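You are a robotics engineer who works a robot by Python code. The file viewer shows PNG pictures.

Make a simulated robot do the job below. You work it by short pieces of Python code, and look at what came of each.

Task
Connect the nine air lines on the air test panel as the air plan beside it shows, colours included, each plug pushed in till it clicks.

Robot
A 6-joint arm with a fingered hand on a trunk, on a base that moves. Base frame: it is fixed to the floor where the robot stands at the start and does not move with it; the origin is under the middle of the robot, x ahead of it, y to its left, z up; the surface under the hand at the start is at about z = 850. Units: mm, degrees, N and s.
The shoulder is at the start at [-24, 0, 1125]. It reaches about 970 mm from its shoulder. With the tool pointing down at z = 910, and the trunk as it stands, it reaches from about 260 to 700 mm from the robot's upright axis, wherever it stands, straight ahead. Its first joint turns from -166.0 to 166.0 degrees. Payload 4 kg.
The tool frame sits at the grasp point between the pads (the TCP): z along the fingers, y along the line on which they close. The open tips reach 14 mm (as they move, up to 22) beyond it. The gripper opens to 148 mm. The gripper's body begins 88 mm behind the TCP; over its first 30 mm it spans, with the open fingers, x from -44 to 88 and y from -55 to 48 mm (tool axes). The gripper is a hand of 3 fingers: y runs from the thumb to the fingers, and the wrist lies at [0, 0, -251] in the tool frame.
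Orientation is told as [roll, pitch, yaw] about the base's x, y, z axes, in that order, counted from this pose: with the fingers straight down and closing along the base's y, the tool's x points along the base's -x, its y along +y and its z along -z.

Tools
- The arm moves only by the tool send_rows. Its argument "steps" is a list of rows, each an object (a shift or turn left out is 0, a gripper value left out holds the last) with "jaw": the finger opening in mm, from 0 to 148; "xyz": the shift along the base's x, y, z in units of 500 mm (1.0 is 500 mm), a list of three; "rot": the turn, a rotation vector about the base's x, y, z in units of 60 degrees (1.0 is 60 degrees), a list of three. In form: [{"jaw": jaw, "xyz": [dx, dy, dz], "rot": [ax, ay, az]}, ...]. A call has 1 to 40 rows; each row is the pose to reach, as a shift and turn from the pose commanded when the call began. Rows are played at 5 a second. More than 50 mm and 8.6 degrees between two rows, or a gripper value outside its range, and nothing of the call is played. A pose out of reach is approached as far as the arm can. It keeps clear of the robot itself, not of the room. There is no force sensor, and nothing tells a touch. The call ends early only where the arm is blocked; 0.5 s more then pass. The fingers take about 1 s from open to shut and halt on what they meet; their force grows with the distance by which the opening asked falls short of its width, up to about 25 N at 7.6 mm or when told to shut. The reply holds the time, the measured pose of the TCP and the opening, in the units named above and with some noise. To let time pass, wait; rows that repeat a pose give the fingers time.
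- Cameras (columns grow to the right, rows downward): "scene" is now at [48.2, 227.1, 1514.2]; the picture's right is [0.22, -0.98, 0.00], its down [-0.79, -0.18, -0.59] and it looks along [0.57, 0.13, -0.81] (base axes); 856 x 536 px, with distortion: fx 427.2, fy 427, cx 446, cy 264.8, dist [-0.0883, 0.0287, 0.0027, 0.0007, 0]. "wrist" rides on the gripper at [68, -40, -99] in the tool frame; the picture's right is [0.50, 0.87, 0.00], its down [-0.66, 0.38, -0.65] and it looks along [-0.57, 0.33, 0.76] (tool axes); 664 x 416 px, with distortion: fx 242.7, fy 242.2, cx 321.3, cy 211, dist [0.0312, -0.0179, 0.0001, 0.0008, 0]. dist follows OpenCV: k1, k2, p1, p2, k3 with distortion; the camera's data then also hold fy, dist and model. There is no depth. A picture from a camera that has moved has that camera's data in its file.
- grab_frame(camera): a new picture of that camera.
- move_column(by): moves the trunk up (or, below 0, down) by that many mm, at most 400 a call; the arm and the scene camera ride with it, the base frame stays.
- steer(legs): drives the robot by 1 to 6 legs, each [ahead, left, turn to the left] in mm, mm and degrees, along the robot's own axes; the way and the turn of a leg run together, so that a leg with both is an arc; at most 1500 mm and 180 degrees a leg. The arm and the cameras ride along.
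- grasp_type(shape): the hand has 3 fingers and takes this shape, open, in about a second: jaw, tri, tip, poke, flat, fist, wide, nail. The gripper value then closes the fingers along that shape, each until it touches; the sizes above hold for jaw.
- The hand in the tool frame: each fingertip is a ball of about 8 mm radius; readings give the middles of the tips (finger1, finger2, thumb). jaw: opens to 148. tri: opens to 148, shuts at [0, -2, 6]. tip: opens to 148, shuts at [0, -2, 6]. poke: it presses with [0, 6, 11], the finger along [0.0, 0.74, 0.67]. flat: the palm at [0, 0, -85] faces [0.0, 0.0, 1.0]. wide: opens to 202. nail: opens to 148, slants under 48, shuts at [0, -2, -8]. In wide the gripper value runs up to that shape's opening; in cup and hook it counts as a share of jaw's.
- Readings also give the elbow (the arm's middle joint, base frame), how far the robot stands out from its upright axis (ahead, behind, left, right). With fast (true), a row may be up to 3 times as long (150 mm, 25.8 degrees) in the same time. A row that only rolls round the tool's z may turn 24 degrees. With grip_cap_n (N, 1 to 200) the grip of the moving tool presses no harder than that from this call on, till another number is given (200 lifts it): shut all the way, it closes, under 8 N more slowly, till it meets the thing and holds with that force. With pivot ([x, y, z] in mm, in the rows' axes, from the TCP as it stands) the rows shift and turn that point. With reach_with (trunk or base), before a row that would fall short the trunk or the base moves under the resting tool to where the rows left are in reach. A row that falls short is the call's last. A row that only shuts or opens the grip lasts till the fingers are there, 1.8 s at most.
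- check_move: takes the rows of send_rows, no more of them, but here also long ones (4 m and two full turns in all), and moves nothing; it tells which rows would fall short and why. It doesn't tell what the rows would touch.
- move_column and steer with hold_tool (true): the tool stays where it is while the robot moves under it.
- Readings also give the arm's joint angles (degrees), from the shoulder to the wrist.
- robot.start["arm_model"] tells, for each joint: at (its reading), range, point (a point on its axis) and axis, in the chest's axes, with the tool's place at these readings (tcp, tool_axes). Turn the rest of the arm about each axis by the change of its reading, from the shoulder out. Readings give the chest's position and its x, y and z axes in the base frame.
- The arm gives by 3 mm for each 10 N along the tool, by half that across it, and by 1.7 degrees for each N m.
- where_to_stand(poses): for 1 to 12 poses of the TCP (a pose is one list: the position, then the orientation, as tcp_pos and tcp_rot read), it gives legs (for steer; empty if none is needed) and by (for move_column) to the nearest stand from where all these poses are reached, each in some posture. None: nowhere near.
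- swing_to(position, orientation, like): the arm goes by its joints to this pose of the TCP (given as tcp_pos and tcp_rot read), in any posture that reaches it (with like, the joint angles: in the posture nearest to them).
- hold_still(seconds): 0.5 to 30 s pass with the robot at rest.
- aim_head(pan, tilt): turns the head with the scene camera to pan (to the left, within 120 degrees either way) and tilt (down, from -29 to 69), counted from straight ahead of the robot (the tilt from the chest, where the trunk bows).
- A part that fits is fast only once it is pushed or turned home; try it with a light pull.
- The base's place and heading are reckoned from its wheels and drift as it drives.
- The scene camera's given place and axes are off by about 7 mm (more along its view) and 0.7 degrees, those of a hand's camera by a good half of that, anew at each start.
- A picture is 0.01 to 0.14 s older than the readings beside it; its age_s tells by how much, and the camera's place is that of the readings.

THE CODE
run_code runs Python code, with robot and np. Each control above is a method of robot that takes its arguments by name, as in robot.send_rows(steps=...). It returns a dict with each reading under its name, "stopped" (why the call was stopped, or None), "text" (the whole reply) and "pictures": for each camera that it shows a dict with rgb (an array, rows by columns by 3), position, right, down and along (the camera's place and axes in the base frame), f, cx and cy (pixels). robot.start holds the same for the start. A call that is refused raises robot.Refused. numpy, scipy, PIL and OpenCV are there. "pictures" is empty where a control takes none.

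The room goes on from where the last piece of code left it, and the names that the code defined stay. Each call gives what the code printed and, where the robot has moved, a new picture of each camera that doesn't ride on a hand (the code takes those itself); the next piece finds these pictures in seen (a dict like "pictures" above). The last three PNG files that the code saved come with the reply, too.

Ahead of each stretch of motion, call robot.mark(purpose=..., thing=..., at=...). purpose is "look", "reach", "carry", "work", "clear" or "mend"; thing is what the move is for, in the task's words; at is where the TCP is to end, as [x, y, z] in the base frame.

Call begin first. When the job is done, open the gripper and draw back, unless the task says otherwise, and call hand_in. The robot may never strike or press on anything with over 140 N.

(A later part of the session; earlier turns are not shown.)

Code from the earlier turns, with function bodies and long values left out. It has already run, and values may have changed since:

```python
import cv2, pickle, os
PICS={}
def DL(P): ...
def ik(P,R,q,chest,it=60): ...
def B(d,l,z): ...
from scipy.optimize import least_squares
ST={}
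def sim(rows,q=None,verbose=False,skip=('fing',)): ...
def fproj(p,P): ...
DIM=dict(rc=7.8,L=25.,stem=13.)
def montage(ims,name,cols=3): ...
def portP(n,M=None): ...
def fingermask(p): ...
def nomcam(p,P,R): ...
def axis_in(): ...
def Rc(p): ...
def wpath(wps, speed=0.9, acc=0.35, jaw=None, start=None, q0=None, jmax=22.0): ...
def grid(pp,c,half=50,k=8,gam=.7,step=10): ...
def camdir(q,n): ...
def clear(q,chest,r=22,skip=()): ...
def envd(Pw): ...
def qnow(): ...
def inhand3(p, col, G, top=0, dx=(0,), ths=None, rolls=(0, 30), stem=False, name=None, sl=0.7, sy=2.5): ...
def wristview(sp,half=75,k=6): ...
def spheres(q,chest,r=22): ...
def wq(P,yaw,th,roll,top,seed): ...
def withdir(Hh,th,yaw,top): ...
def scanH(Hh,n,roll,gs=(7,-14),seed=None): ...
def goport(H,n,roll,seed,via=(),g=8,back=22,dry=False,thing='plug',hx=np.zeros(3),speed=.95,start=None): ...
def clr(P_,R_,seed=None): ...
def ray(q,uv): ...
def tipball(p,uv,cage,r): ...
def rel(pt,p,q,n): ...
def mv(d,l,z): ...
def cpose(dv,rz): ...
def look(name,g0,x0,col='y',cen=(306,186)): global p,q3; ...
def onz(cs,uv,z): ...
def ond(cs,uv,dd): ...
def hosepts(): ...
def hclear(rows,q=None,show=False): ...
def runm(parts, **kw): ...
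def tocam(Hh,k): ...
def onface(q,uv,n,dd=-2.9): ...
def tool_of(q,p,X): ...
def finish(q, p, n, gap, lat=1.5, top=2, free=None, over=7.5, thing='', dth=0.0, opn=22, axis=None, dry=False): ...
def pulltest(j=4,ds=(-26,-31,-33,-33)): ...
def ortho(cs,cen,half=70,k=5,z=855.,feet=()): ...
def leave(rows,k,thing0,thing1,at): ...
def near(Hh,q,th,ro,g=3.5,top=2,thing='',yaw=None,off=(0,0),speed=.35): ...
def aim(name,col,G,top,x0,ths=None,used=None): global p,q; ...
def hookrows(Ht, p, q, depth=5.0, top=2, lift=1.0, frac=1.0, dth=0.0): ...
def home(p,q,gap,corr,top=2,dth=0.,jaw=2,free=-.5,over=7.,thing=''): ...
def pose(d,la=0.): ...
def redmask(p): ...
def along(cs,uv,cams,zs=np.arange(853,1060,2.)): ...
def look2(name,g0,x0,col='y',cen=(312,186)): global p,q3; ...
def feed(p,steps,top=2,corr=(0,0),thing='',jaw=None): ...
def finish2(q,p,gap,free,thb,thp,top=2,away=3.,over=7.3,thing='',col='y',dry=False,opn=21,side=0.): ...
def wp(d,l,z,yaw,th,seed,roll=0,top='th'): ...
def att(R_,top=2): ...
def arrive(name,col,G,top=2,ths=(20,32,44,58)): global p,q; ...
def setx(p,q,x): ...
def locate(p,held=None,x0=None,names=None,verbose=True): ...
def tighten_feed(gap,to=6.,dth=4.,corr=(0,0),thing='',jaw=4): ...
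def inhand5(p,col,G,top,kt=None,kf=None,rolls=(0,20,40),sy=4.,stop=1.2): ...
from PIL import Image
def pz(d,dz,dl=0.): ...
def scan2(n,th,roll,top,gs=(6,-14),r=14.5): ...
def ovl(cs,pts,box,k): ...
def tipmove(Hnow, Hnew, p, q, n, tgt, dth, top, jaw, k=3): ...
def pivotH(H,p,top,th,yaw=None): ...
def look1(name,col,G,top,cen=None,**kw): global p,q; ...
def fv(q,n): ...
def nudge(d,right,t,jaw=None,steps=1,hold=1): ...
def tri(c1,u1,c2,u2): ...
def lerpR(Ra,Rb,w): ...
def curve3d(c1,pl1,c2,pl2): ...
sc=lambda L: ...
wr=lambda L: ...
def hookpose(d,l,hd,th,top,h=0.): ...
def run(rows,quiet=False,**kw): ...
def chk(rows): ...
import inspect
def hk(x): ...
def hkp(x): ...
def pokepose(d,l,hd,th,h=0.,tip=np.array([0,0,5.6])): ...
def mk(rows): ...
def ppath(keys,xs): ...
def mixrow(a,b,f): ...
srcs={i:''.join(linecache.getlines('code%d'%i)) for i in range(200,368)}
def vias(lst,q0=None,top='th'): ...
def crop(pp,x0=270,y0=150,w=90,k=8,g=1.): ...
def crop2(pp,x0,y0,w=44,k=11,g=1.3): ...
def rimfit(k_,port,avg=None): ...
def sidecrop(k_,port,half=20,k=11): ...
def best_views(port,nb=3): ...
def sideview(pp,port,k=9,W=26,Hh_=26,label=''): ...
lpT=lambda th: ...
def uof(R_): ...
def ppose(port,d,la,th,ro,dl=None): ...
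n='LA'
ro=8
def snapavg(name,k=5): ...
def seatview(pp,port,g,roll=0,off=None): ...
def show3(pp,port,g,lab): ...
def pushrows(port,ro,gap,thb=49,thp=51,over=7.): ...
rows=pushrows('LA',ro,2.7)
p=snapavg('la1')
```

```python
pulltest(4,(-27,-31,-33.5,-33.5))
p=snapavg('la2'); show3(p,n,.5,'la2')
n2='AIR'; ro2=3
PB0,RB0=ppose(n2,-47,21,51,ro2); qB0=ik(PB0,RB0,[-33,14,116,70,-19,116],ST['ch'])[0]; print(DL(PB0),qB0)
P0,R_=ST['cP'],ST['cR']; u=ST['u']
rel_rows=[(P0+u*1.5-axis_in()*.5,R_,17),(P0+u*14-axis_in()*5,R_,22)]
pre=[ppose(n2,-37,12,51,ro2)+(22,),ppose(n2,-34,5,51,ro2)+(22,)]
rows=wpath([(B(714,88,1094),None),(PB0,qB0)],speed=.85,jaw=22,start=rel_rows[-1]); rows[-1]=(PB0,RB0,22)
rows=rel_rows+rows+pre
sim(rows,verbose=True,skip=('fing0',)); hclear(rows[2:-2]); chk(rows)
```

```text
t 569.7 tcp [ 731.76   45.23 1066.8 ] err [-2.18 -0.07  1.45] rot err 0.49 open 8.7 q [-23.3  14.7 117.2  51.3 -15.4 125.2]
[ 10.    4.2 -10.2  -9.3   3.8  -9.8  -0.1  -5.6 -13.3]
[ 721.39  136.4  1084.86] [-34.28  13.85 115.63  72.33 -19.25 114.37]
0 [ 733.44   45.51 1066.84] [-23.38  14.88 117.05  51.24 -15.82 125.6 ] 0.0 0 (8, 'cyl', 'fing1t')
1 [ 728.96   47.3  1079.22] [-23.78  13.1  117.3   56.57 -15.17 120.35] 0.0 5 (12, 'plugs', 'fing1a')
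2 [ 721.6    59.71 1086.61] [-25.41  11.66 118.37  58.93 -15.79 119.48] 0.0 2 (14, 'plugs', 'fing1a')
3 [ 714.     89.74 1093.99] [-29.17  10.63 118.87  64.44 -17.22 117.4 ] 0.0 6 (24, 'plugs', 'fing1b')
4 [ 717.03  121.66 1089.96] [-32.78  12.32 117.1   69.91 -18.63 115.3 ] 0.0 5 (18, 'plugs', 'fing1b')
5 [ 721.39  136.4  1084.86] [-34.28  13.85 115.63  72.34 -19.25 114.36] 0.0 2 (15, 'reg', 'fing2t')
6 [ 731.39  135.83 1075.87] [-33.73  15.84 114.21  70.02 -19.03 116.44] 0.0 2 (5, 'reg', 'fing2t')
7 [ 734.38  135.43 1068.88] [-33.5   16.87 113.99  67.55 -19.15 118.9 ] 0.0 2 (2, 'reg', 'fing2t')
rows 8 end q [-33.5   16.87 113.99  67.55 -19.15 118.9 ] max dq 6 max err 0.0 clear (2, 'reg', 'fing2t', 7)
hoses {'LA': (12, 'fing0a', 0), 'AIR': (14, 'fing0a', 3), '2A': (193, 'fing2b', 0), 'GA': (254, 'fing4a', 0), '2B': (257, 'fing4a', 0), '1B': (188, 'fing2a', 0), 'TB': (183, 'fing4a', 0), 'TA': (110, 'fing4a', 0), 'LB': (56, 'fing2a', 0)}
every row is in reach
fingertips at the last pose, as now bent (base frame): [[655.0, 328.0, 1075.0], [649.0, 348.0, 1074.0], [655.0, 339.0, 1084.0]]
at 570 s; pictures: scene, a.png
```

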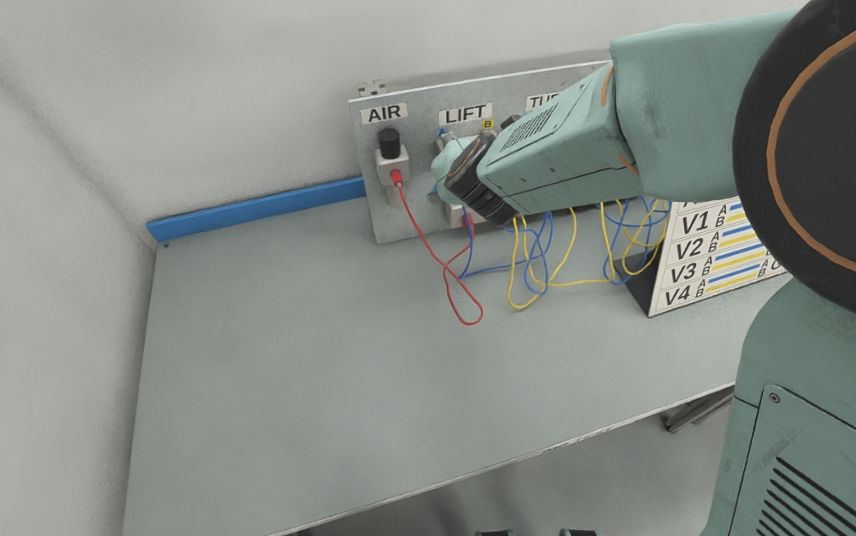

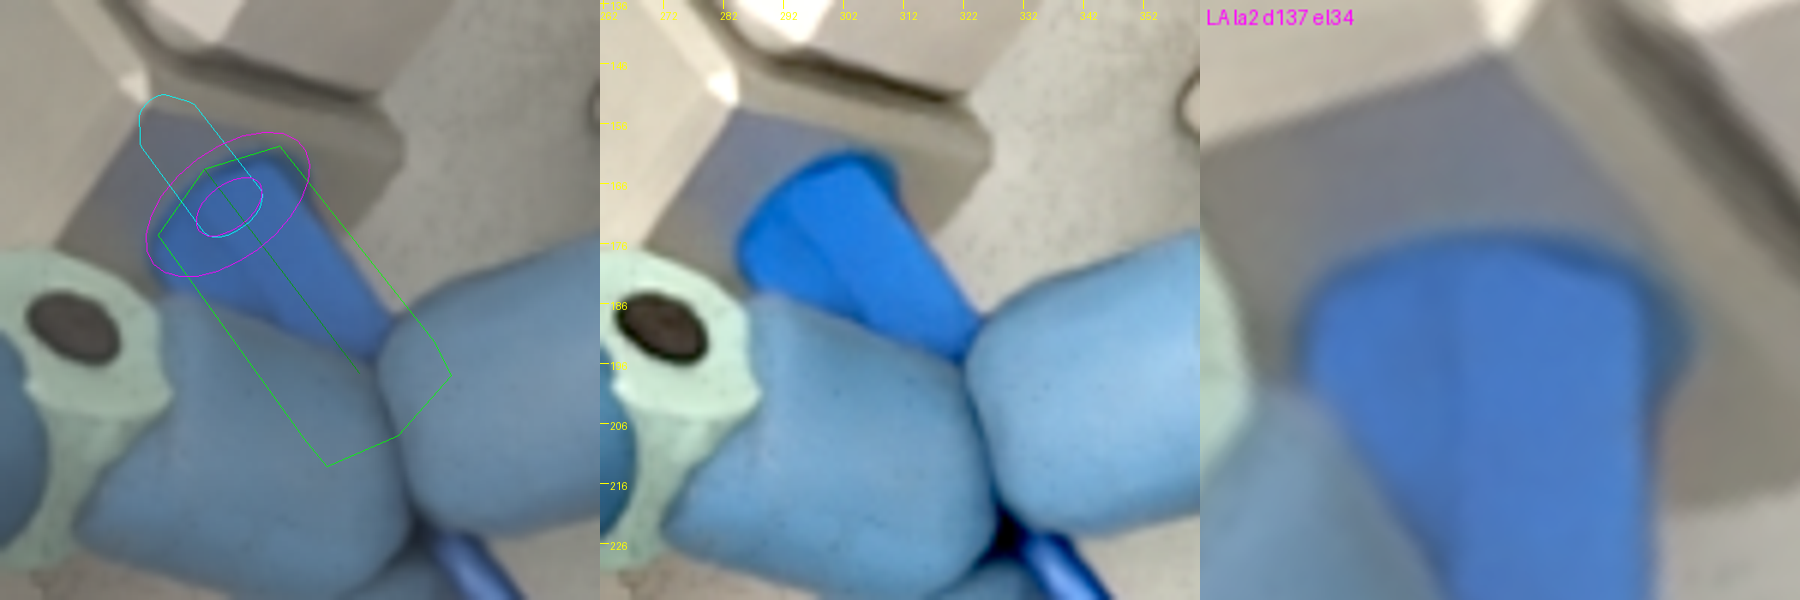

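```python
PB0,RB0=ppose(n2,-47,21,52.5,ro2); qB0=ik(PB0,RB0,[-33,14,116,70,-19,116],ST['ch'])[0]
pre=[ppose(n2,-38,12,52.5,ro2)+(21,),ppose(n2,-34.5,5,52.5,ro2)+(21,)]
rows=wpath([(B(714,88,1094),None),(PB0,qB0)],speed=.85,jaw=21,start=rel_rows[-1]); rows[-1]=(PB0,RB0,21)
rows=[rel_rows[0],rel_rows[1][:2]+(21,)]+rows+pre
sim(rows,skip=('fing0',)); print(clear(ik(*rows[-1][:2],qB0,ST['ch'])[0],ST['ch'],r=18.5)[:3]); chk(rows)
leave(rows,2,'blue plug in LIFT A','red plug in AIR',rows[-1][0]); print(ST['tips'].ravel())
n='AIR'; ro=ro2
p=snapavg('air0'); show3(p,n,1.3,'air0')
```

```text
rows 8 end q [-33.59  16.86 115.09  61.21 -20.49 125.25] max dq 5 max err 0.0 clear (4, 'reg', 'fing2t', 7)
[(0, 'plugs', 'fing0a'), (4, 'reg', 'fing2t'), (48, 'panel', 'fing2t')]
every row is in reach
fingertips at the last pose, as now bent (base frame): [[654.0, 328.0, 1075.0], [648.0, 347.0, 1074.0], [654.0, 339.0, 1085.0]]
t 572.3 tcp [ 731.52  135.95 1070.9 ] err [-2.38  0.5   1.76] rot err 0.32 open 20.2 q [-33.7  16.4 115.3  62.4 -20.4 124. ]
[ 15.8   8.9  -8.  -15.4   8.8  -7.9   0.1 -17.8  -7.5]
at 572 s; pictures: scene, a.png
```

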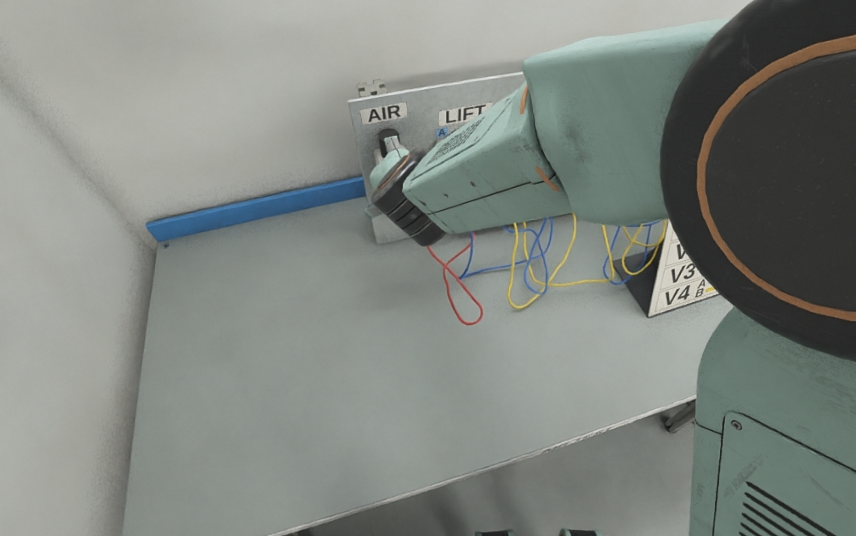

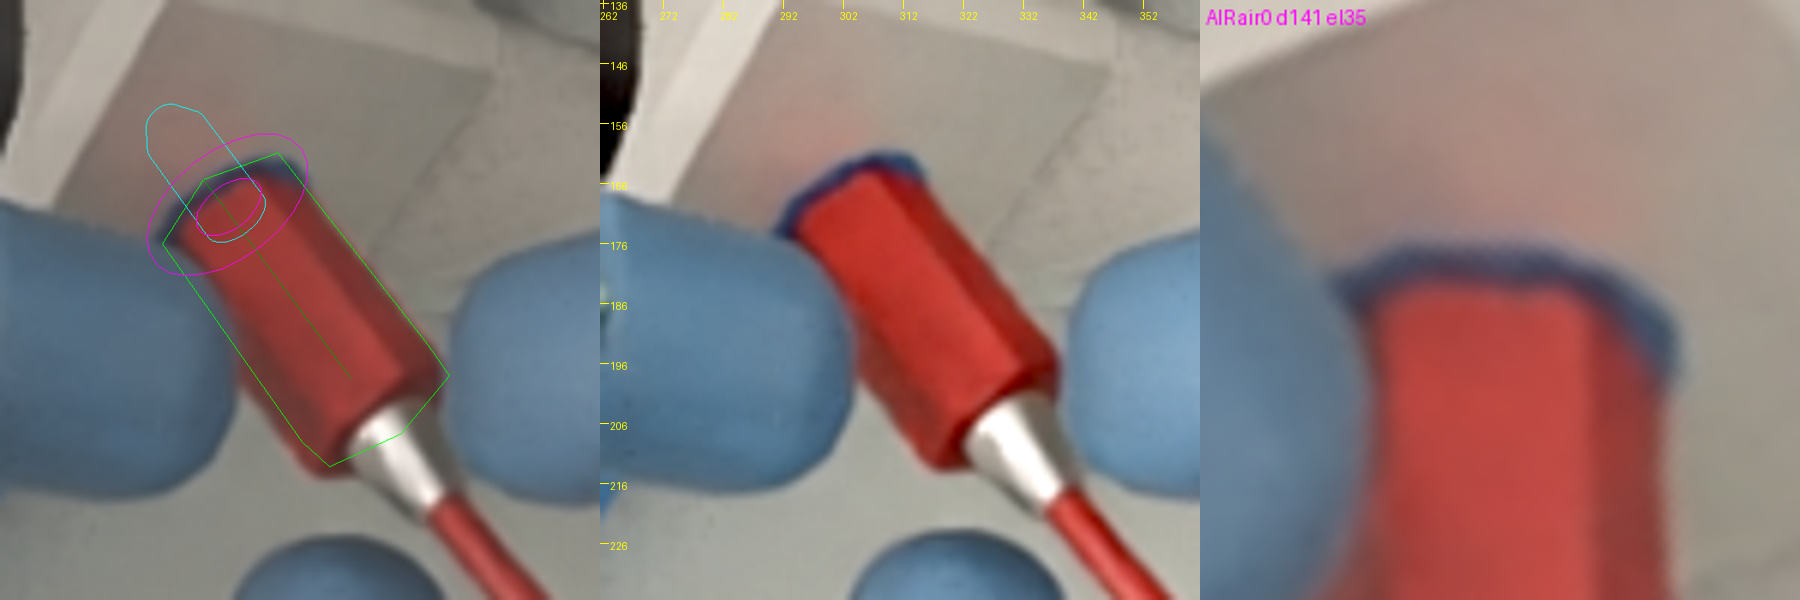

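```python
rows=pushrows('AIR',ro,1.8,thb=52.5,thp=53,over=6.5); ST['fin']['thing']='red plug into AIR'; sim(rows); chk(rows)
robot.mark(purpose='work',thing='red plug in AIR, pressed home',at=[float(v) for v in rows[-1][0]])
run(rows,grip_cap_n=200); print(ST['tips'].ravel())
p=snapavg('air1')
montage([sideview(PICS['air0'],n,k=24,label='before'),sideview(p,n,k=24,label='pushed'),grid(p,(312,186),half=52,k=6)],'a.png',3)
```

```text
rows 8 end q [-33.1   18.67 113.19  59.47 -20.42 126.59] max dq 2 max err 0.0 clear (60, 'reg', 'hand-92', 6)
every row is in reach
fingertips at the last pose, as now bent (base frame): [[666.0, 325.0, 1066.0], [657.0, 356.0, 1064.0], [677.0, 346.0, 1087.0]]
t 574.6 tcp [ 735.15  136.22 1067.7 ] err [-10.95   1.09   2.34] rot err 0.31 open 11.1 q [-33.3  17.5 114.6  59.7 -20.3 126.7]
[ 10.2   7.2  -9.5 -10.9   6.6 -10.7   0.   -8.8 -10.9]
at 575 s; pictures: scene, a.png
```

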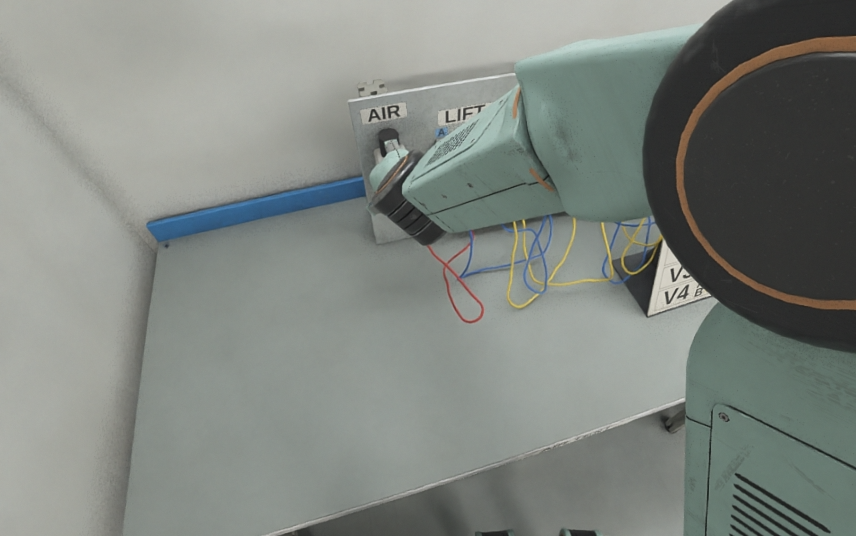

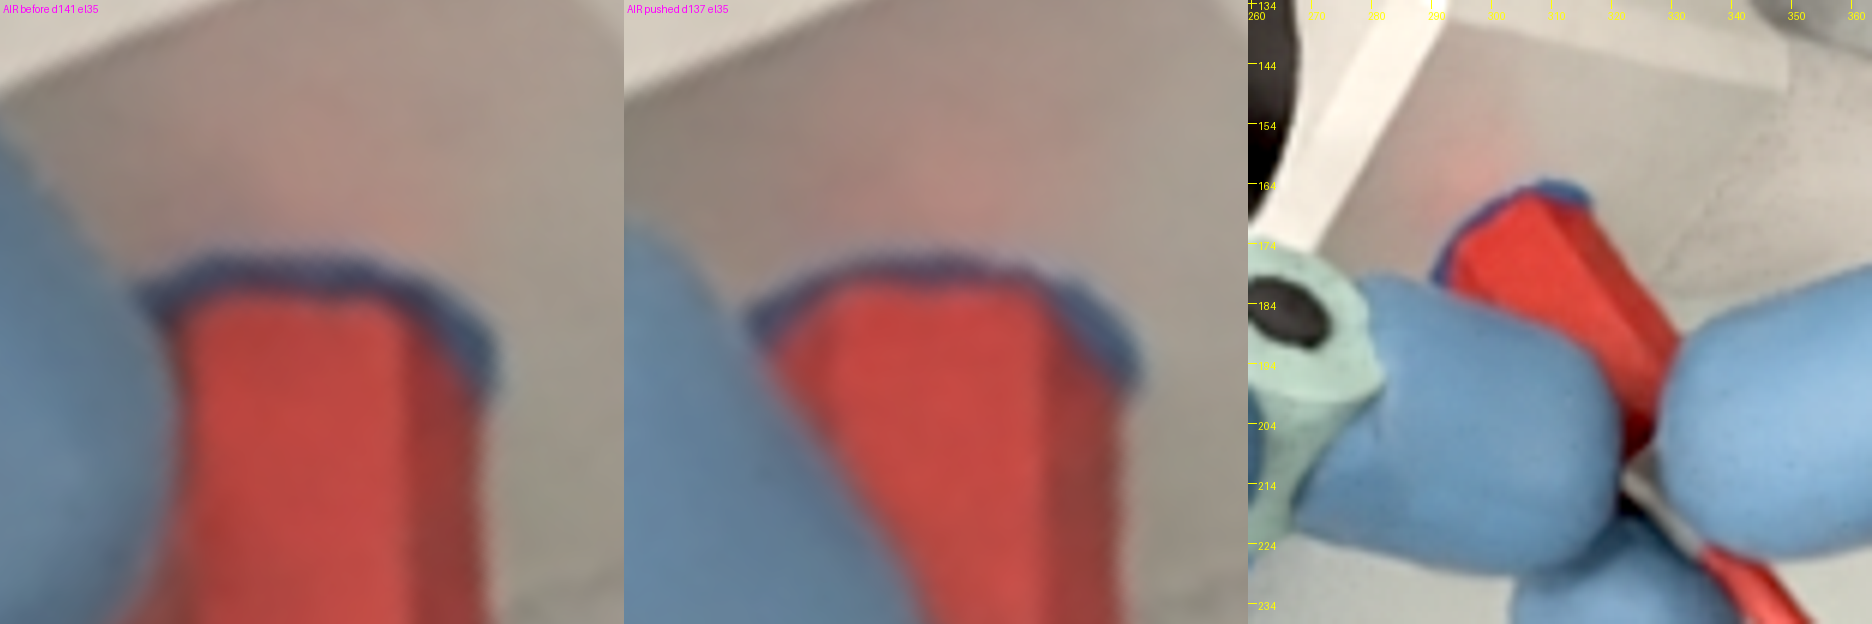

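```python
pulltest(4,(-27,-31,-33.5,-33.5))
p=snapavg('air2')
montage([sideview(PICS[k_],n,k=24,label=k_) for k_ in ('air0','air1','air2')],'a.png',3)
```

```text
t 575.9 tcp [ 732.14  135.24 1067.2 ] err [-2.76  0.    1.84] rot err 0.23 open 7.2 q [-33.5  17.  115.7  58.2 -20.9 128.4]
[ 10.4   3.6  -9.9  -9.9   3.1  -9.1  -0.5  -5.8 -13. ]
at 576 s; pictures: scene, a.png
```

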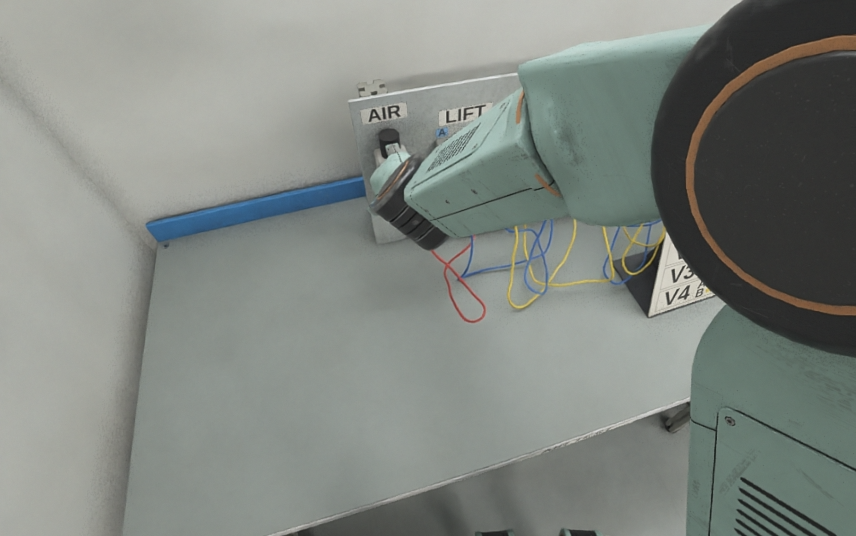

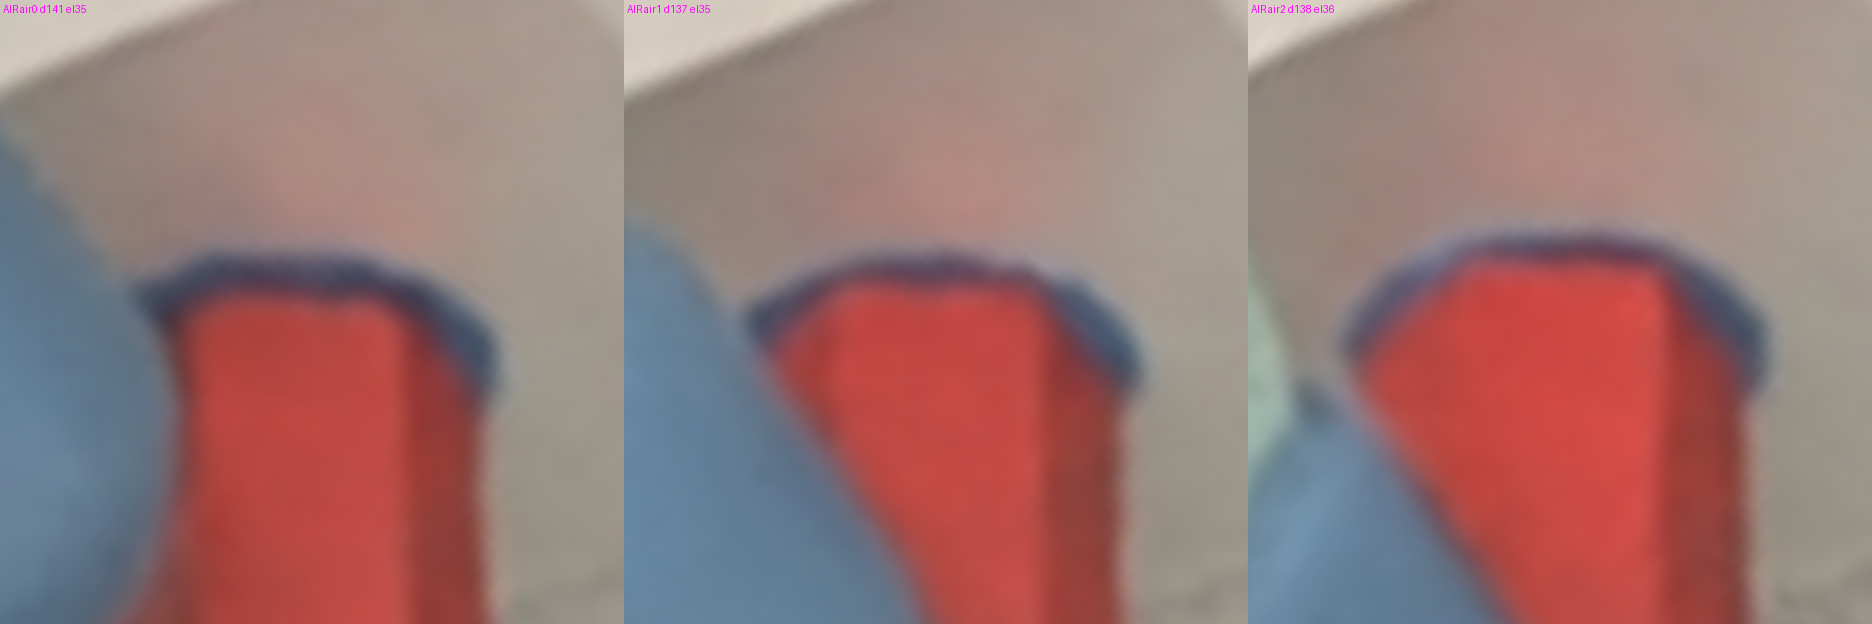

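```python
def gapfit(k_,port,RR=9.0,xl=(-9.5,9.5)):
    pp=PICS[k_]; qq=nomcam(pp,pp['P'],pp['R']); Q=portP(port); w=qq['position']-Q; dist=np.linalg.norm(w); w=w/dist; a=axis_in(); se=-w@a; ce=np.sqrt(1-se*se)
    up=a-w*(a@w); up/=np.linalg.norm(up); rt=np.cross(up,w); uc=camdir(qq,port); vc=np.cross(a,uc)
    c_=fproj(qq,Q)[0]; sc=np.linalg.norm(fproj(qq,Q+up)[0]-c_); h=int(17*max(sc,np.linalg.norm(fproj(qq,Q+rt)[0]-c_)))+3
    x0,y0=max(int(c_[0])-h,0),max(int(c_[1])-h,0); x1,y1=min(int(c_[0])+h,664),min(int(c_[1])+h,416); I=pp['rgb'][y0:y1,x0:x1].astype('f4'); S=3
    gx,gy=np.meshgrid(x0-.5+(np.arange((x1-x0)*S)+.5)/S,y0-.5+(np.arange((y1-y0)*S)+.5)/S)
    Kc=np.array([[qq['f'],0,qq['cx']],[0,qq['fy'],qq['cy']],[0,0,1.]]); nn=cv2.undistortPoints(np.c_[gx.ravel(),gy.ravel()].reshape(-1,1,2),Kc,np.array(qq['dist'],float)).reshape(-1,2)
    D=np.c_[nn,np.ones(len(nn))]@Rc(qq); D/=-(D@w)[:,None]; pl=qq['position']+D*dist-Q; X=(pl@rt).reshape(gx.shape); Y=(pl@up).reshape(gx.shape); Dl=D@np.c_[uc,vc,a]
    dn=lambda A:cv2.resize(A.astype('f4'),(x1-x0,y1-y0),interpolation=cv2.INTER_AREA); Xp,Yp=dn(X),dn(Y); fm=cv2.dilate(fingermask(qq).astype('u1'),np.ones((3,3)))[y0:y1,x0:x1]>0; ap=DIM['rc']*.8660; es=.6/(sc*S)
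    sg=lambda z:np.clip(.5+z/(2*es),0,1)
    def render(v):
        O=(qq['position']-Q-rt*v[0]-up*v[1])@np.c_[uc,vc,a]; tf=-O[2]/Dl[:,2]; F=O[:2]+Dl[:,:2]*tf[:,None]; r=np.hypot(F[:,0],F[:,1]); ring=sg((RR-r)*np.sqrt((F[:,0]*se)**2+F[:,1]**2+1e-6)/(r+1e-6))
        tg=(-v[3]-O[2])/Dl[:,2]; an=np.radians(v[2]+60*np.arange(6)); N=np.c_[np.cos(an),np.sin(an)]; dN=Dl[:,:2]@N.T; oN=O[:2]@N.T; t=(ap-oN)/np.where(np.abs(dN)<1e-6,1e-6,dN); vis=np.nonzero(oN>ap)[0]
        tin=t[:,vis].max(1); tout=np.where(dN>1e-6,t,1e9).min(1); hit=sg(np.minimum((tg-tin)*se*ce,(tout-tin)*.45))
        ww=np.exp(np.clip((t[:,vis]-tin[:,None])/es,-30,0)); ww/=ww.sum(1,keepdims=True)
        L=[(1-hit)*(1-ring),(1-hit)*ring]+[hit*ww[:,i] for i in range(len(vis))]
        return [dn(cv2.GaussianBlur(l_.reshape(gx.shape).astype('f4'),(0,0),abs(v[4])*S+.1)) for l_ in L]
    def mask(v):
        xx=Xp-v[0]; yy=Yp-v[1]; arc=np.sqrt(np.clip(81-xx**2,0,None))*se
        return (xx>xl[0])&(xx<xl[1])&(yy<arc+2.2)&(yy>arc-6.5)&~fm
    def res(v,m,out=False):
        L=render(v); A=np.stack([l_[m] for l_ in L]+[L[0][m]*Xp[m]/20,L[1][m]*Xp[m]/20,L[0][m]*(Xp[m]/12)**2],1); Aw=np.linalg.solve(A.T@A+1e-2*np.eye(A.shape[1]),A.T@I[m]); e=A@Aw-I[m]
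        return e.ravel()/4
    cand=[]
    for r0 in (0,15,30,45):
        for ox in (-2,0,2):
            for oy in (-2,-.7,.7,2):
                v=np.array([ox,oy,r0,.5,.7]); m=mask(v); cand.append((np.mean(np.abs(res(v,m))) if m.sum()>60 else 1e9,v))
    cand.sort(key=lambda t:t[0]); best=None
    for _,v in cand[:3]:
        for it in range(2):
            m=mask(v); s_=least_squares(lambda z:res(z,m),v,loss='soft_l1',diff_step=None,x_scale=[1,1,10,1,.5],jac=lambda z:np.stack([(res(z+d_,m)-res(z-d_,m))/(2*d_.sum()) for d_ in np.diag([.08,.08,1.,.08,.05])],1),max_nfev=8); v=s_.x
        c=np.mean(np.abs(s_.fun))
        if best is None or c<best[0]: best=(c,v,m.sum())
    c,v,mm=best; return v[3],v,c,mm,np.degrees(np.arcsin(se))
import time; t0=time.time()
for k_,port in [('air0','AIR'),('air1','AIR'),('air2','AIR'),('h9','AIR'),('la0','LA'),('la2','LA'),('m_pull','P'),('y4a5','GB')]:
    g,v,c,mm,el=gapfit(k_,port); print(port,k_,'gap %.2f'%g,v.round(1),'res %.2f n %d el %.0f'%(c,mm,el))
print(time.time()-t0)
```

```text
AIR air0 gap 6.79 [1.8 5.6 5.8 6.8 7.3] res 0.23 n 525 el 35
AIR air1 gap -0.09 [-0.3 -4.1  2.7 -0.1  0.9] res 0.68 n 494 el 35
AIR air2 gap 3.01 [-1.8 -0.5 64.5  3.   3.8] res 0.36 n 555 el 36
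AIR h9 gap 28.19 [  3.9   5.3 162.5  28.2  25. ] res 0.26 n 1072 el 43
LA la0 gap 2.07 [-1.3 -2.7 21.7  2.1  0.9] res 0.61 n 264 el 32
LA la2 gap -0.04 [-0.5 -3.2 24.7 -0.   0.9] res 0.63 n 522 el 34
P m_pull gap 5.10 [ -2.5   3.5 133.7   5.1   3.8] res 0.27 n 496 el 43
GB y4a5 gap 1.96 [ 2.   2.  19.6  2.   1.5] res 1.90 n 475 el 27
116.90995025634766
at 576 s; pictures: none, as the robot has not moved
```

```python
src=inspect.getsource(gapfit)
src=src.replace("h=int(17*max","h=int(14*max").replace("S=3\n","S=2\n")
i0=src.index("    cand=[]")
src=src[:i0]+'''    cand=[]
    for ox in (-3,-1,1,3):
        for oy in (-4.2,-3,-1.8,-.6,.6,1.8):
            v=np.array([ox,oy,15,.3,.9]); m=mask(v)
            if m.sum()>50: e=res(v,m); cand.append((np.mean(e**2)*16/I[m].var(0).mean(),v))
    cand.sort(key=lambda t:t[0]); v0=cand[0][1]; best=None; m=mask(v0); lo=np.r_[v0[:2]-2.5,-60,-1.5,.55]; hi=np.r_[v0[:2]+2.5,120,4,1.3]
    def go(v,m,nf): return least_squares(lambda z:res(z,m),v,bounds=(lo,hi),loss='soft_l1',x_scale=[1,1,10,1,.5],jac=lambda z:np.stack([(res(z+d_,m)-res(z,m))/d_.sum() for d_ in np.diag([.08,.08,1.,.08,.05])],1),max_nfev=nf)
    best=min([go(np.r_[v0[:2],r0,.3,.9],m,7) for r0 in (0,20,40)],key=lambda s:s.cost); m=mask(best.x); s_=go(best.x,m,10)
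    return s_.x[3],s_.x,np.mean(np.abs(s_.fun)),m.sum(),np.degrees(np.arcsin(se))
'''
exec(compile(src,'gf','exec'),globals())
def gf(lst):
    for k_,port in lst:
        try: g,v,c,mm,el=gapfit(k_,port); print(port,k_,'gap %.2f'%g,v.round(1),'res %.2f n %d el %.0f'%(c,mm,el))
        except Exception as e: print(port,k_,'fail',e)
t0=time.time()
gf([('air0','AIR'),('air2','AIR'),('h9','AIR'),('la0','LA'),('la2','LA'),('m_pull','P'),('m_free','P'),('b1a5','P'),('y2a6','2A'),('b2b5','2A'),('k10','2A'),('w209','4B'),('b3b11','4A'),('b2b8','4A'),('y3a10','3B'),('b2b9','3A')])
print(time.time()-t0)
```

```text
AIR air0 gap 0.62 [-1.  -4.1 64.6  0.6  0.9] res 0.88 n 419 el 35
AIR air2 gap -0.01 [-0.2 -3.4  4.2 -0.   0.9] res 0.93 n 525 el 36
AIR h9 gap 0.88 [ 0.4 -2.6 10.3  0.9  1.1] res 0.90 n 1089 el 43
LA la0 gap 2.03 [-1.3 -2.7 21.9  2.   0.8] res 0.58 n 256 el 32
LA la2 gap -0.11 [-0.5 -3.2 25.6 -0.1  0.9] res 0.63 n 521 el 34
P m_pull gap 0.19 [ 1.3 -3.  18.9  0.2  0.8] res 0.96 n 293 el 43
P m_free gap 0.46 [ 0.5 -2.1 17.   0.5  0.9] res 0.84 n 447 el 48
P b1a5 gap 0.89 [-0.8 -2.5 -8.3  0.9  0.8] res 2.02 n 440 el 24
2A y2a6 gap 0.99 [ 0.5  0.8 39.1  1.   0.9] res 2.01 n 1267 el 15
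2A b2b5 gap 0.24 [-2.5 -2.5  8.7  0.2  0.7] res 1.08 n 1252 el 33
2A k10 gap 0.25 [-1.1 -2.7 23.1  0.2  0.6] res 0.64 n 305 el 36
4B w209 gap -0.20 [-5.5  2.  53.9 -0.2  0.7] res 1.56 n 452 el 25
4A b3b11 gap 0.06 [-5.4  0.9 27.8  0.1  0.6] res 0.68 n 376 el 30
4A b2b8 gap 0.65 [-4.6  0.7 33.8  0.6  0.7] res 0.95 n 456 el 22
3B y3a10 gap 0.07 [-4.  -1.9 21.4  0.1  0.6] res 1.35 n 543 el 36
3A b2b9 gap 0.47 [-4.2 -1.7 24.6  0.5  0.8] res 0.66 n 373 el 33
48.77685737609863
at 576 s; pictures: none, as the robot has not moved
```

```python
gf([('y3b10','SB'),('b2a4','SB'),('y4a3','SA'),('b2a7','SA'),('y4a8','GB'),('y2b5','GA'),('b3a19','GA'),('y1b8','2B'),('b1a7','1B'),('y2a12','1B'),('b1a8','1A'),('y2b8','TB'),('y1a7','TA'),('b1b9','TA'),('y1a10','LB'),('la0','LB')])
```

```text
SB y3b10 gap 0.09 [-1.9 -0.4 23.1  0.1  0.7] res 1.53 n 610 el 24
SB b2a4 gap -1.49 [ 1.4 -1.7 23.8 -1.5  1.2] res 1.91 n 273 el 15
SA y4a3 gap 0.29 [-2.2 -0.3  3.6  0.3  1.2] res 1.04 n 1463 el 26
SA b2a7 gap 0.20 [-0.5  2.  34.6  0.2  0.8] res 0.99 n 491 el 28
GB y4a8 gap 0.14 [-0.6 -1.5 24.9  0.1  0.8] res 1.53 n 509 el 29
GA y2b5 gap 0.02 [-1.8 -0.6  2.1  0.   1.3] res 1.03 n 1434 el 33
GA b3a19 gap 0.21 [-1.7 -1.  33.5  0.2  1. ] res 0.65 n 455 el 29
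2B y1b8 gap 0.38 [-1.6 -0.4 34.9  0.4  0.6] res 1.43 n 534 el 34
1B b1a7 gap 0.32 [-2.  -2.4 -2.9  0.3  0.9] res 1.42 n 784 el 35
1B y2a12 gap -0.00 [-1.6 -0.6 35.7 -0.   0.6] res 1.45 n 497 el 33
1A b1a8 gap -0.13 [-1.5 -2.6 19.9 -0.1  0.7] res 0.82 n 518 el 34
TB y2b8 gap -0.17 [-1.4 -2.6 24.4 -0.2  0.6] res 1.59 n 471 el 33
TA y1a7 gap 0.61 [-0.8 -3.2 -5.2  0.6  1. ] res 1.20 n 1715 el 41
TA b1b9 gap 0.11 [ 0.2 -1.3 22.7  0.1  0.8] res 0.62 n 544 el 33
LB y1a10 gap -0.02 [ 0.2 -2.8 23.3 -0.   0.7] res 1.47 n 452 el 34
LB la0 gap 0.66 [-1.6 -1.5 24.1  0.7  0.8] res 1.44 n 1136 el 34
at 576 s; pictures: none, as the robot has not moved
```

```python
gf([('m-4.5','P'),('m-7','P'),('a2','AIR'),('a3','AIR'),('a4','AIR'),('air1','AIR'),('la1','LA'),('k9','2A'),('w208','4B'),('b3b10','4A'),('y3a9','3B'),('b2b8','3A'),('y1b7','2B'),('y2a11','1B'),('b2a6','SA'),('y1a9','LB')])
for k_ in ['m-2','m-4.5','m-7','m_pull','a1','a2','a3','a4','k8','k9','k10','w207','w208','w209','b3b10','y3a9','b2b7','b2b8','b2b9','y1b7']:
    pp=PICS[k_]; print(k_,DL(pp['P']-pp['cP']).round(1),end=' | ')
```

```text
P m-4.5 gap 0.63 [ 0.  -3.5 18.2  0.6  0.9] res 0.99 n 304 el 43
P m-7 gap 0.50 [ 1.  -2.4 18.7  0.5  0.9] res 0.94 n 290 el 42
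AIR a2 gap 0.97 [ 2.1 -3.9 33.9  1.   0.9] res 1.87 n 464 el 47
AIR a3 gap 0.88 [ 0.6 -3.1 20.8  0.9  0.7] res 1.33 n 274 el 43
AIR a4 gap 1.07 [ 1.1 -3.7 22.6  1.1  0.9] res 1.20 n 283 el 43
AIR air1 gap -0.07 [-0.4 -4.1  3.  -0.1  0.9] res 0.89 n 481 el 35
LA la1 gap 0.00 [-0.8 -3.  23.9  0.   0.9] res 0.55 n 440 el 32
2A k9 gap -0.06 [-1.1 -2.8 20.5 -0.1  0.6] res 0.66 n 306 el 36
4B w208 gap 0.03 [-4.3  0.4 54.9  0.   0.8] res 1.29 n 440 el 23
4A b3b10 gap 0.07 [-4.6  0.1 27.   0.1  0.6] res 0.66 n 310 el 29
3B y3a9 gap 0.17 [-3.1 -0.6 20.9  0.2  0.6] res 1.46 n 510 el 33
3A b2b8 gap 0.50 [-4.8 -1.1 26.4  0.5  0.6] res 0.74 n 380 el 32
2B y1b7 gap -0.08 [-1.5 -0.1 39.5 -0.1  0.6] res 1.50 n 477 el 32
1B y2a11 gap -0.19 [-2.6 -0.3 38.5 -0.2  0.6] res 1.60 n 497 el 32
SA b2a6 gap 0.37 [ 0.4  1.2 37.4  0.4  0.9] res 0.75 n 447 el 26
LB y1a9 gap -0.12 [ 0.5 -3.1 24.6 -0.1  0.9] res 1.25 n 443 el 33
m-2 [-6.8 -0.3  3.6] | m-4.5 [-5.2  0.2  3.3] | m-7 [-6.  -0.9  3.2] | m_pull [ 2.1 -0.8  3.2] | a1 [-3.1  0.4  3.3] | a2 [-0.8 -0.7  0.8] | a3 [-5.7 -0.7  5. ] | a4 [ 0.2 -0.8  4.4] | k8 [-1.4  1.   0.7] | k9 [-5.7  0.5  0.9] | k10 [2.3 0.4 1.1] | w207 [-4.2  0.9  2.4] | w208 [-8.4  1.9  2.3] | w209 [1.2 2.6 1.5] | b3b10 [-8.   0.5  1.6] | y3a9 [-8.5  1.   2.9] | b2b7 [-2.  -0.5  2.1] | b2b8 [-4.7  1.2  0.7] | b2b9 [ 1.9  0.8 -0. ] | y1b7 [-8.6  1.5  1.4] |
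at 576 s; pictures: none, as the robot has not moved
```

```python
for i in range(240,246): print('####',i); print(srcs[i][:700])
ims=[]
for k_,port in [('b2b7','3A'),('b2b8','3A'),('b2b9','3A'),('b3b11','4A'),('k10','2A'),('b1a8','1A'),('m-2','P'),('m-7','P'),('m_pull','P'),('m_free','P'),('a4','AIR'),('air2','AIR')]:
    ims.append(sideview(PICS[k_],port,k=12,label=k_))
for port in ('3A','P','4A'):
    for o in best_views(port,6)[:6]: ims.append(sideview(PICS[o[1]],port,k=12,label=o[1]))
    while len(ims)%6: ims.append(Image.new('RGB',ims[0].size))
montage(ims,'a.png',6)
```

```text
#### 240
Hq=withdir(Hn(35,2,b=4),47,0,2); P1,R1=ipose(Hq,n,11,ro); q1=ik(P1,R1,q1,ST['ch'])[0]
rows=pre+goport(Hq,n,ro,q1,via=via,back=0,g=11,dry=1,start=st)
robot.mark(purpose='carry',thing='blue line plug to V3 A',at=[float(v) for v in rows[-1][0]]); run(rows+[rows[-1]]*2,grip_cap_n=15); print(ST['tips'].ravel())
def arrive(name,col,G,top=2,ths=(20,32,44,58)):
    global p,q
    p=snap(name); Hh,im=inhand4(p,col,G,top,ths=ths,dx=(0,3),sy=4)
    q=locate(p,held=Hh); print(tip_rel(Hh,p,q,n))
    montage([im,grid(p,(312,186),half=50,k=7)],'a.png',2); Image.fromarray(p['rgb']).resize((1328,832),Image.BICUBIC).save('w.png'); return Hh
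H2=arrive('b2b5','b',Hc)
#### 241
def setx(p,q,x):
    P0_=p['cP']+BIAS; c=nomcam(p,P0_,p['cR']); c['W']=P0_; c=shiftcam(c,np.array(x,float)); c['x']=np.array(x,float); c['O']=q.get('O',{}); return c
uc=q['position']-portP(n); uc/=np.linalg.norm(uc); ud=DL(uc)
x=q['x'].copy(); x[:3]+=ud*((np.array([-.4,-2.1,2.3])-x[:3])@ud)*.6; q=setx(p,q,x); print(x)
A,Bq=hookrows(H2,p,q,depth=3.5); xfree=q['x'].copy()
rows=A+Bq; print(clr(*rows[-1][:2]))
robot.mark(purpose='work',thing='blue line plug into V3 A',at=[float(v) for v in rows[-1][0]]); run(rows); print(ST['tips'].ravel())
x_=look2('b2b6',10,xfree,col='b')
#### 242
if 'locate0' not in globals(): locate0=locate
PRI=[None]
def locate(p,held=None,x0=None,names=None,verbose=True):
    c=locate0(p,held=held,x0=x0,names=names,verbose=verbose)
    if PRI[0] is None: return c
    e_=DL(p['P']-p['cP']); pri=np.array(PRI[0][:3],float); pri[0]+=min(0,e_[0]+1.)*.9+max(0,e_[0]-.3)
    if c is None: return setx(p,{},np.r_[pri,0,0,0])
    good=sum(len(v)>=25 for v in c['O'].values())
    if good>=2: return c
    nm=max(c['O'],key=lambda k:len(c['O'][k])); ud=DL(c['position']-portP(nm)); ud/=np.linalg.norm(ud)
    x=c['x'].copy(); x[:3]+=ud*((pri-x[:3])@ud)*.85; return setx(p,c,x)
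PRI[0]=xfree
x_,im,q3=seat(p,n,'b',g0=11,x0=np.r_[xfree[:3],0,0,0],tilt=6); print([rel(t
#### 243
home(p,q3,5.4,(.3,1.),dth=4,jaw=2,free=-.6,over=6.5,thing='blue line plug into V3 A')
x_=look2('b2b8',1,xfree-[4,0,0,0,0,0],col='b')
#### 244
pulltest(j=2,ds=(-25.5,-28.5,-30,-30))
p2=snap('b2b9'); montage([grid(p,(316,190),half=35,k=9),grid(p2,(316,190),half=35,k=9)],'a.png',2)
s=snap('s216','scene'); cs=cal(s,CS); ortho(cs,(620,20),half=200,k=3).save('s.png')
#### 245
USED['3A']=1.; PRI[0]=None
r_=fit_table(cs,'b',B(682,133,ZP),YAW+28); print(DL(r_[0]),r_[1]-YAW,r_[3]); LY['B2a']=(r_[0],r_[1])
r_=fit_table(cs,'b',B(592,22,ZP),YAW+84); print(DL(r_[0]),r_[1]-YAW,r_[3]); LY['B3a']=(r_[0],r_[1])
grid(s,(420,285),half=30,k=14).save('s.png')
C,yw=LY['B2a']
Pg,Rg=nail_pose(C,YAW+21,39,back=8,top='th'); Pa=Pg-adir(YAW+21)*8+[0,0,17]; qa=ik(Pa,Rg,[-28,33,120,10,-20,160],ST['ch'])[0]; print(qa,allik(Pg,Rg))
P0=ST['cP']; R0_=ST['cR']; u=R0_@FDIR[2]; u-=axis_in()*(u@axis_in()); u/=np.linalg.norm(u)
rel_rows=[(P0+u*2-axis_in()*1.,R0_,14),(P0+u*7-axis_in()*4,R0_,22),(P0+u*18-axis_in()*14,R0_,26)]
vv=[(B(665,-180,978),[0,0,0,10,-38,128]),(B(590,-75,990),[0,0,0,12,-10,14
at 576 s; pictures: a.png
```

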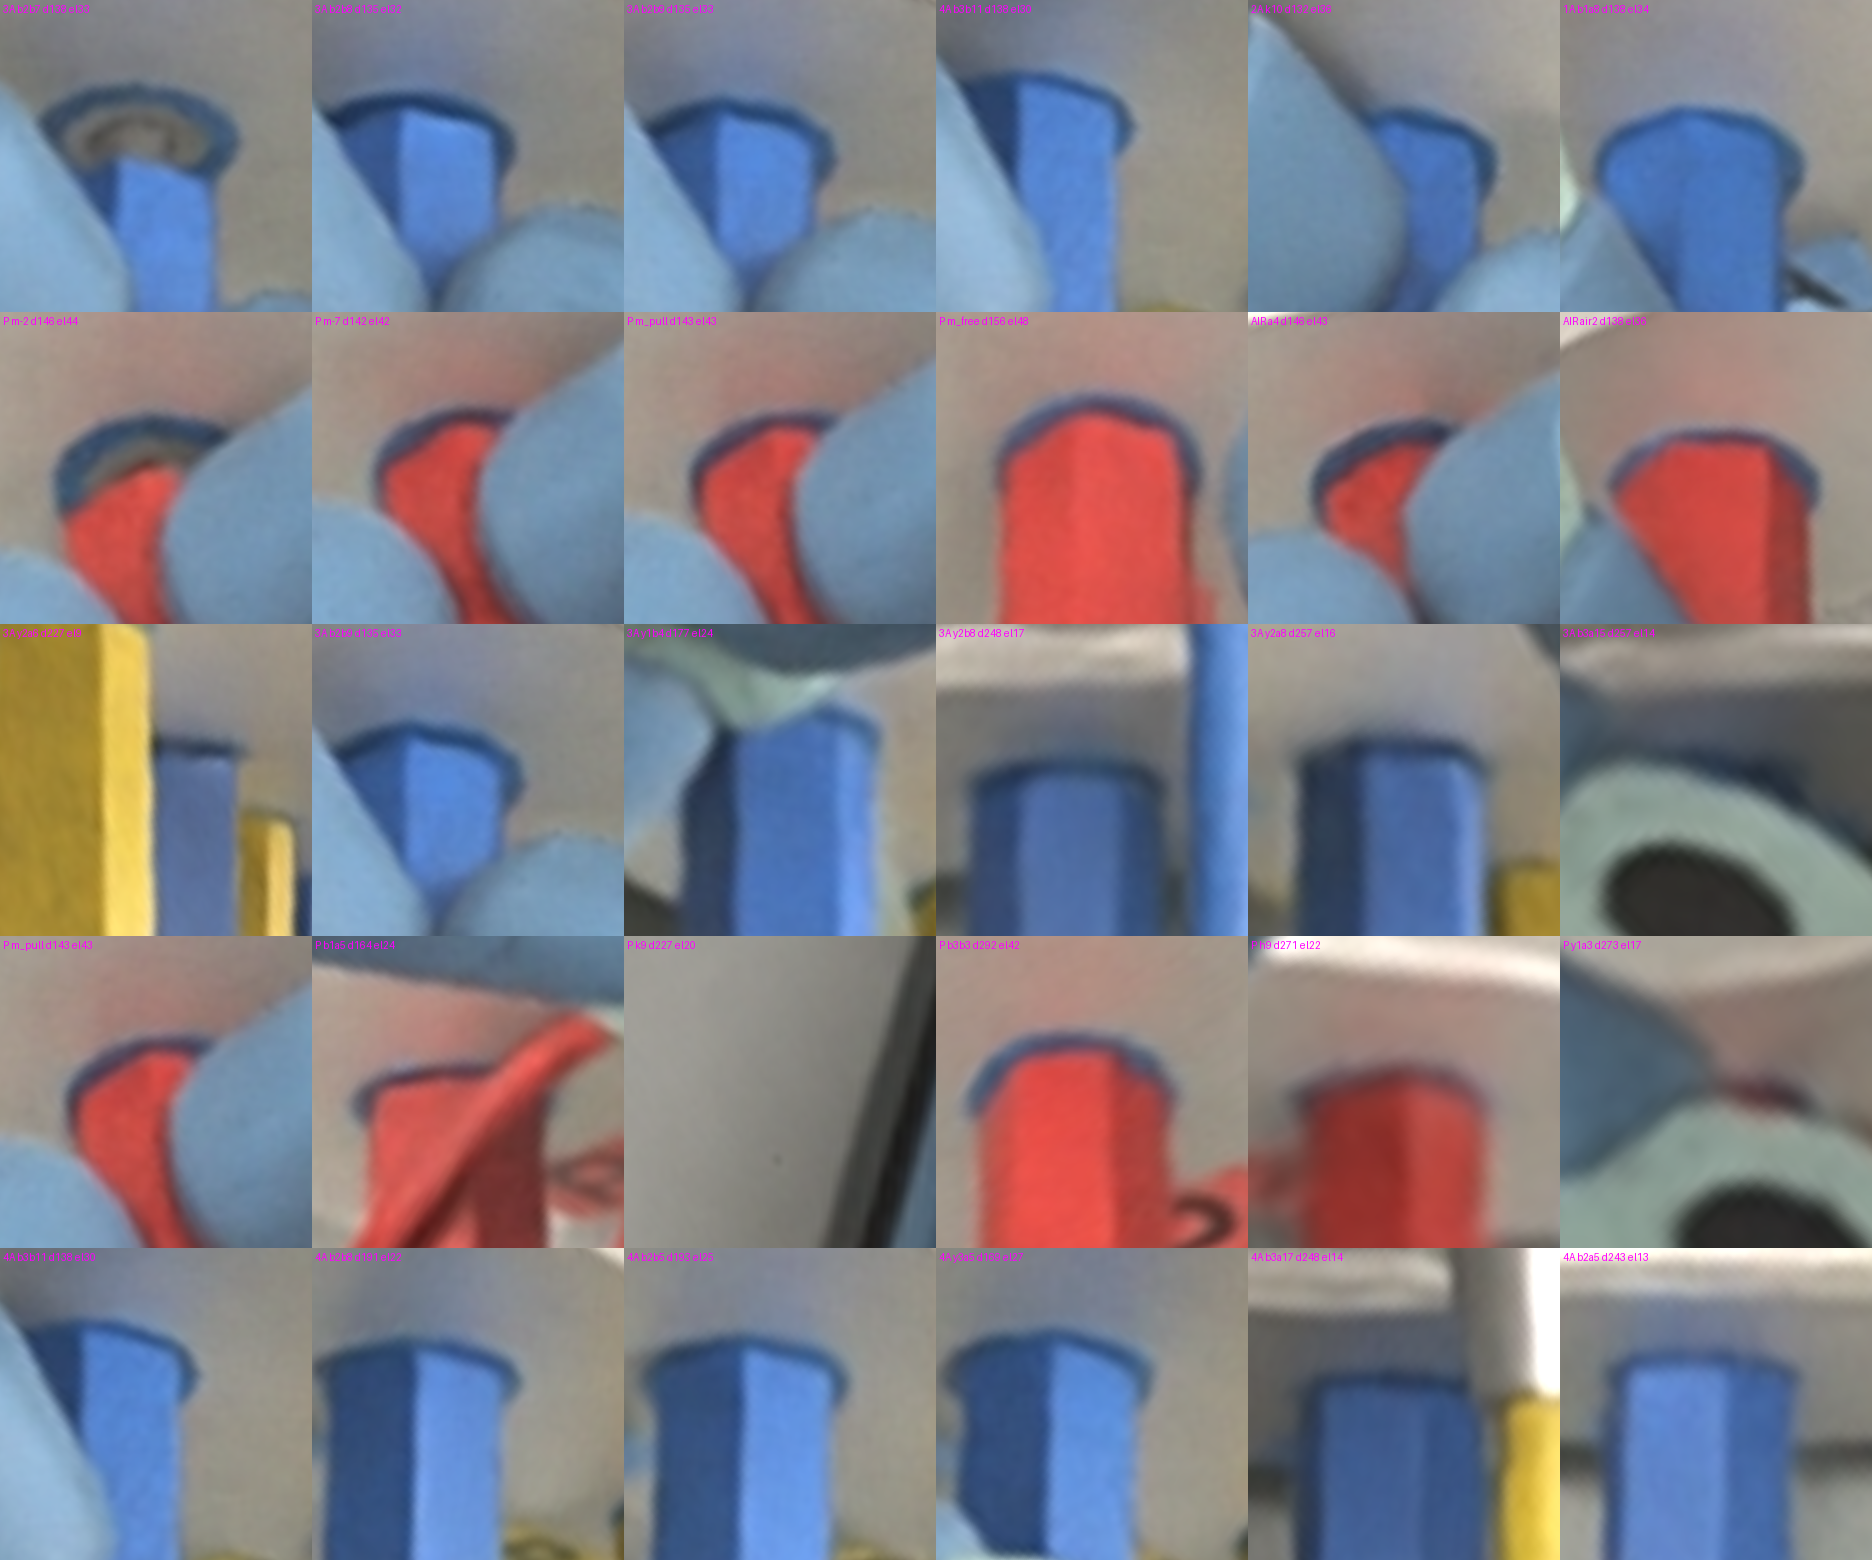

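```python
P0,R_=ST['cP'],ST['cR']; u=ST['u']
rel_rows=[(P0+u*1.5-axis_in()*.5,R_,17),ppose('AIR',-34.5,5,52.5,ro)+(21,)]
robot.mark(purpose='clear',thing='red plug in AIR',at=[float(v) for v in P0+u*14-axis_in()*5])
run(rel_rows+[rel_rows[-1]]); print(ST['tips'].ravel())
p=snapavg('air3'); p_=snapavg('air3b')
gf([('air0','AIR'),('air3','AIR'),('air3b','AIR'),('air0','LA'),('air3','LA'),('air2','LA'),('la2','LB'),('la1','LB')])
montage([sideview(PICS[k_],n,k=24,label=k_) for k_ in ('air0','air2','air3')],'a.png',3)
for k_ in ['h8','h9','h10']: print(k_,DL(PICS[k_]['P']-PICS[k_]['cP']).round(1))
gf([('h9','LA'),('h10','LA')])
```

```text
t 577.0 tcp [ 732.65  135.19 1070.4 ] err [-1.25 -0.26  1.26] rot err 0.28 open 20.1 q [-33.7  16.5 115.2  62.4 -20.4 124. ]
[ 15.8   9.6  -9.  -16.2   8.5  -8.    0.3 -18.3  -8.9]
AIR air0 gap 0.62 [-1.  -4.1 64.6  0.6  0.9] res 0.88 n 419 el 35
AIR air3 gap -0.11 [ 0.2 -3.2 64.  -0.1  0.8] res 1.00 n 447 el 34
AIR air3b gap -0.09 [ 0.2 -3.2  4.2 -0.1  0.9] res 0.97 n 445 el 34
LA air0 gap 1.64 [ 3.2 -4.  63.   1.6  0.7] res 0.91 n 154 el 38
LA air3 gap 1.24 [-1.7 -0.7 12.7  1.2  1.3] res 0.80 n 404 el 38
LA air2 gap 1.31 [-0.8 -3.   4.   1.3  1. ] res 0.74 n 323 el 40
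LB la2 gap 0.69 [-1.1 -2.5 24.   0.7  0.8] res 1.48 n 1197 el 36
LB la1 gap 0.39 [-1.7 -2.3 24.6  0.4  0.9] res 1.41 n 1368 el 35
h8 [-1.4  1.   1.8]
h9 [-5.8 -0.3  2.9]
h10 [1.5 0.8 2. ]
LA h9 gap 1.38 [-0.4 -2.7 21.2  1.4  0.7] res 0.72 n 204 el 43
LA h10 gap 1.35 [-1.2 -3.  17.1  1.4  0.7] res 0.77 n 220 el 44
at 577 s; pictures: scene, a.png
```

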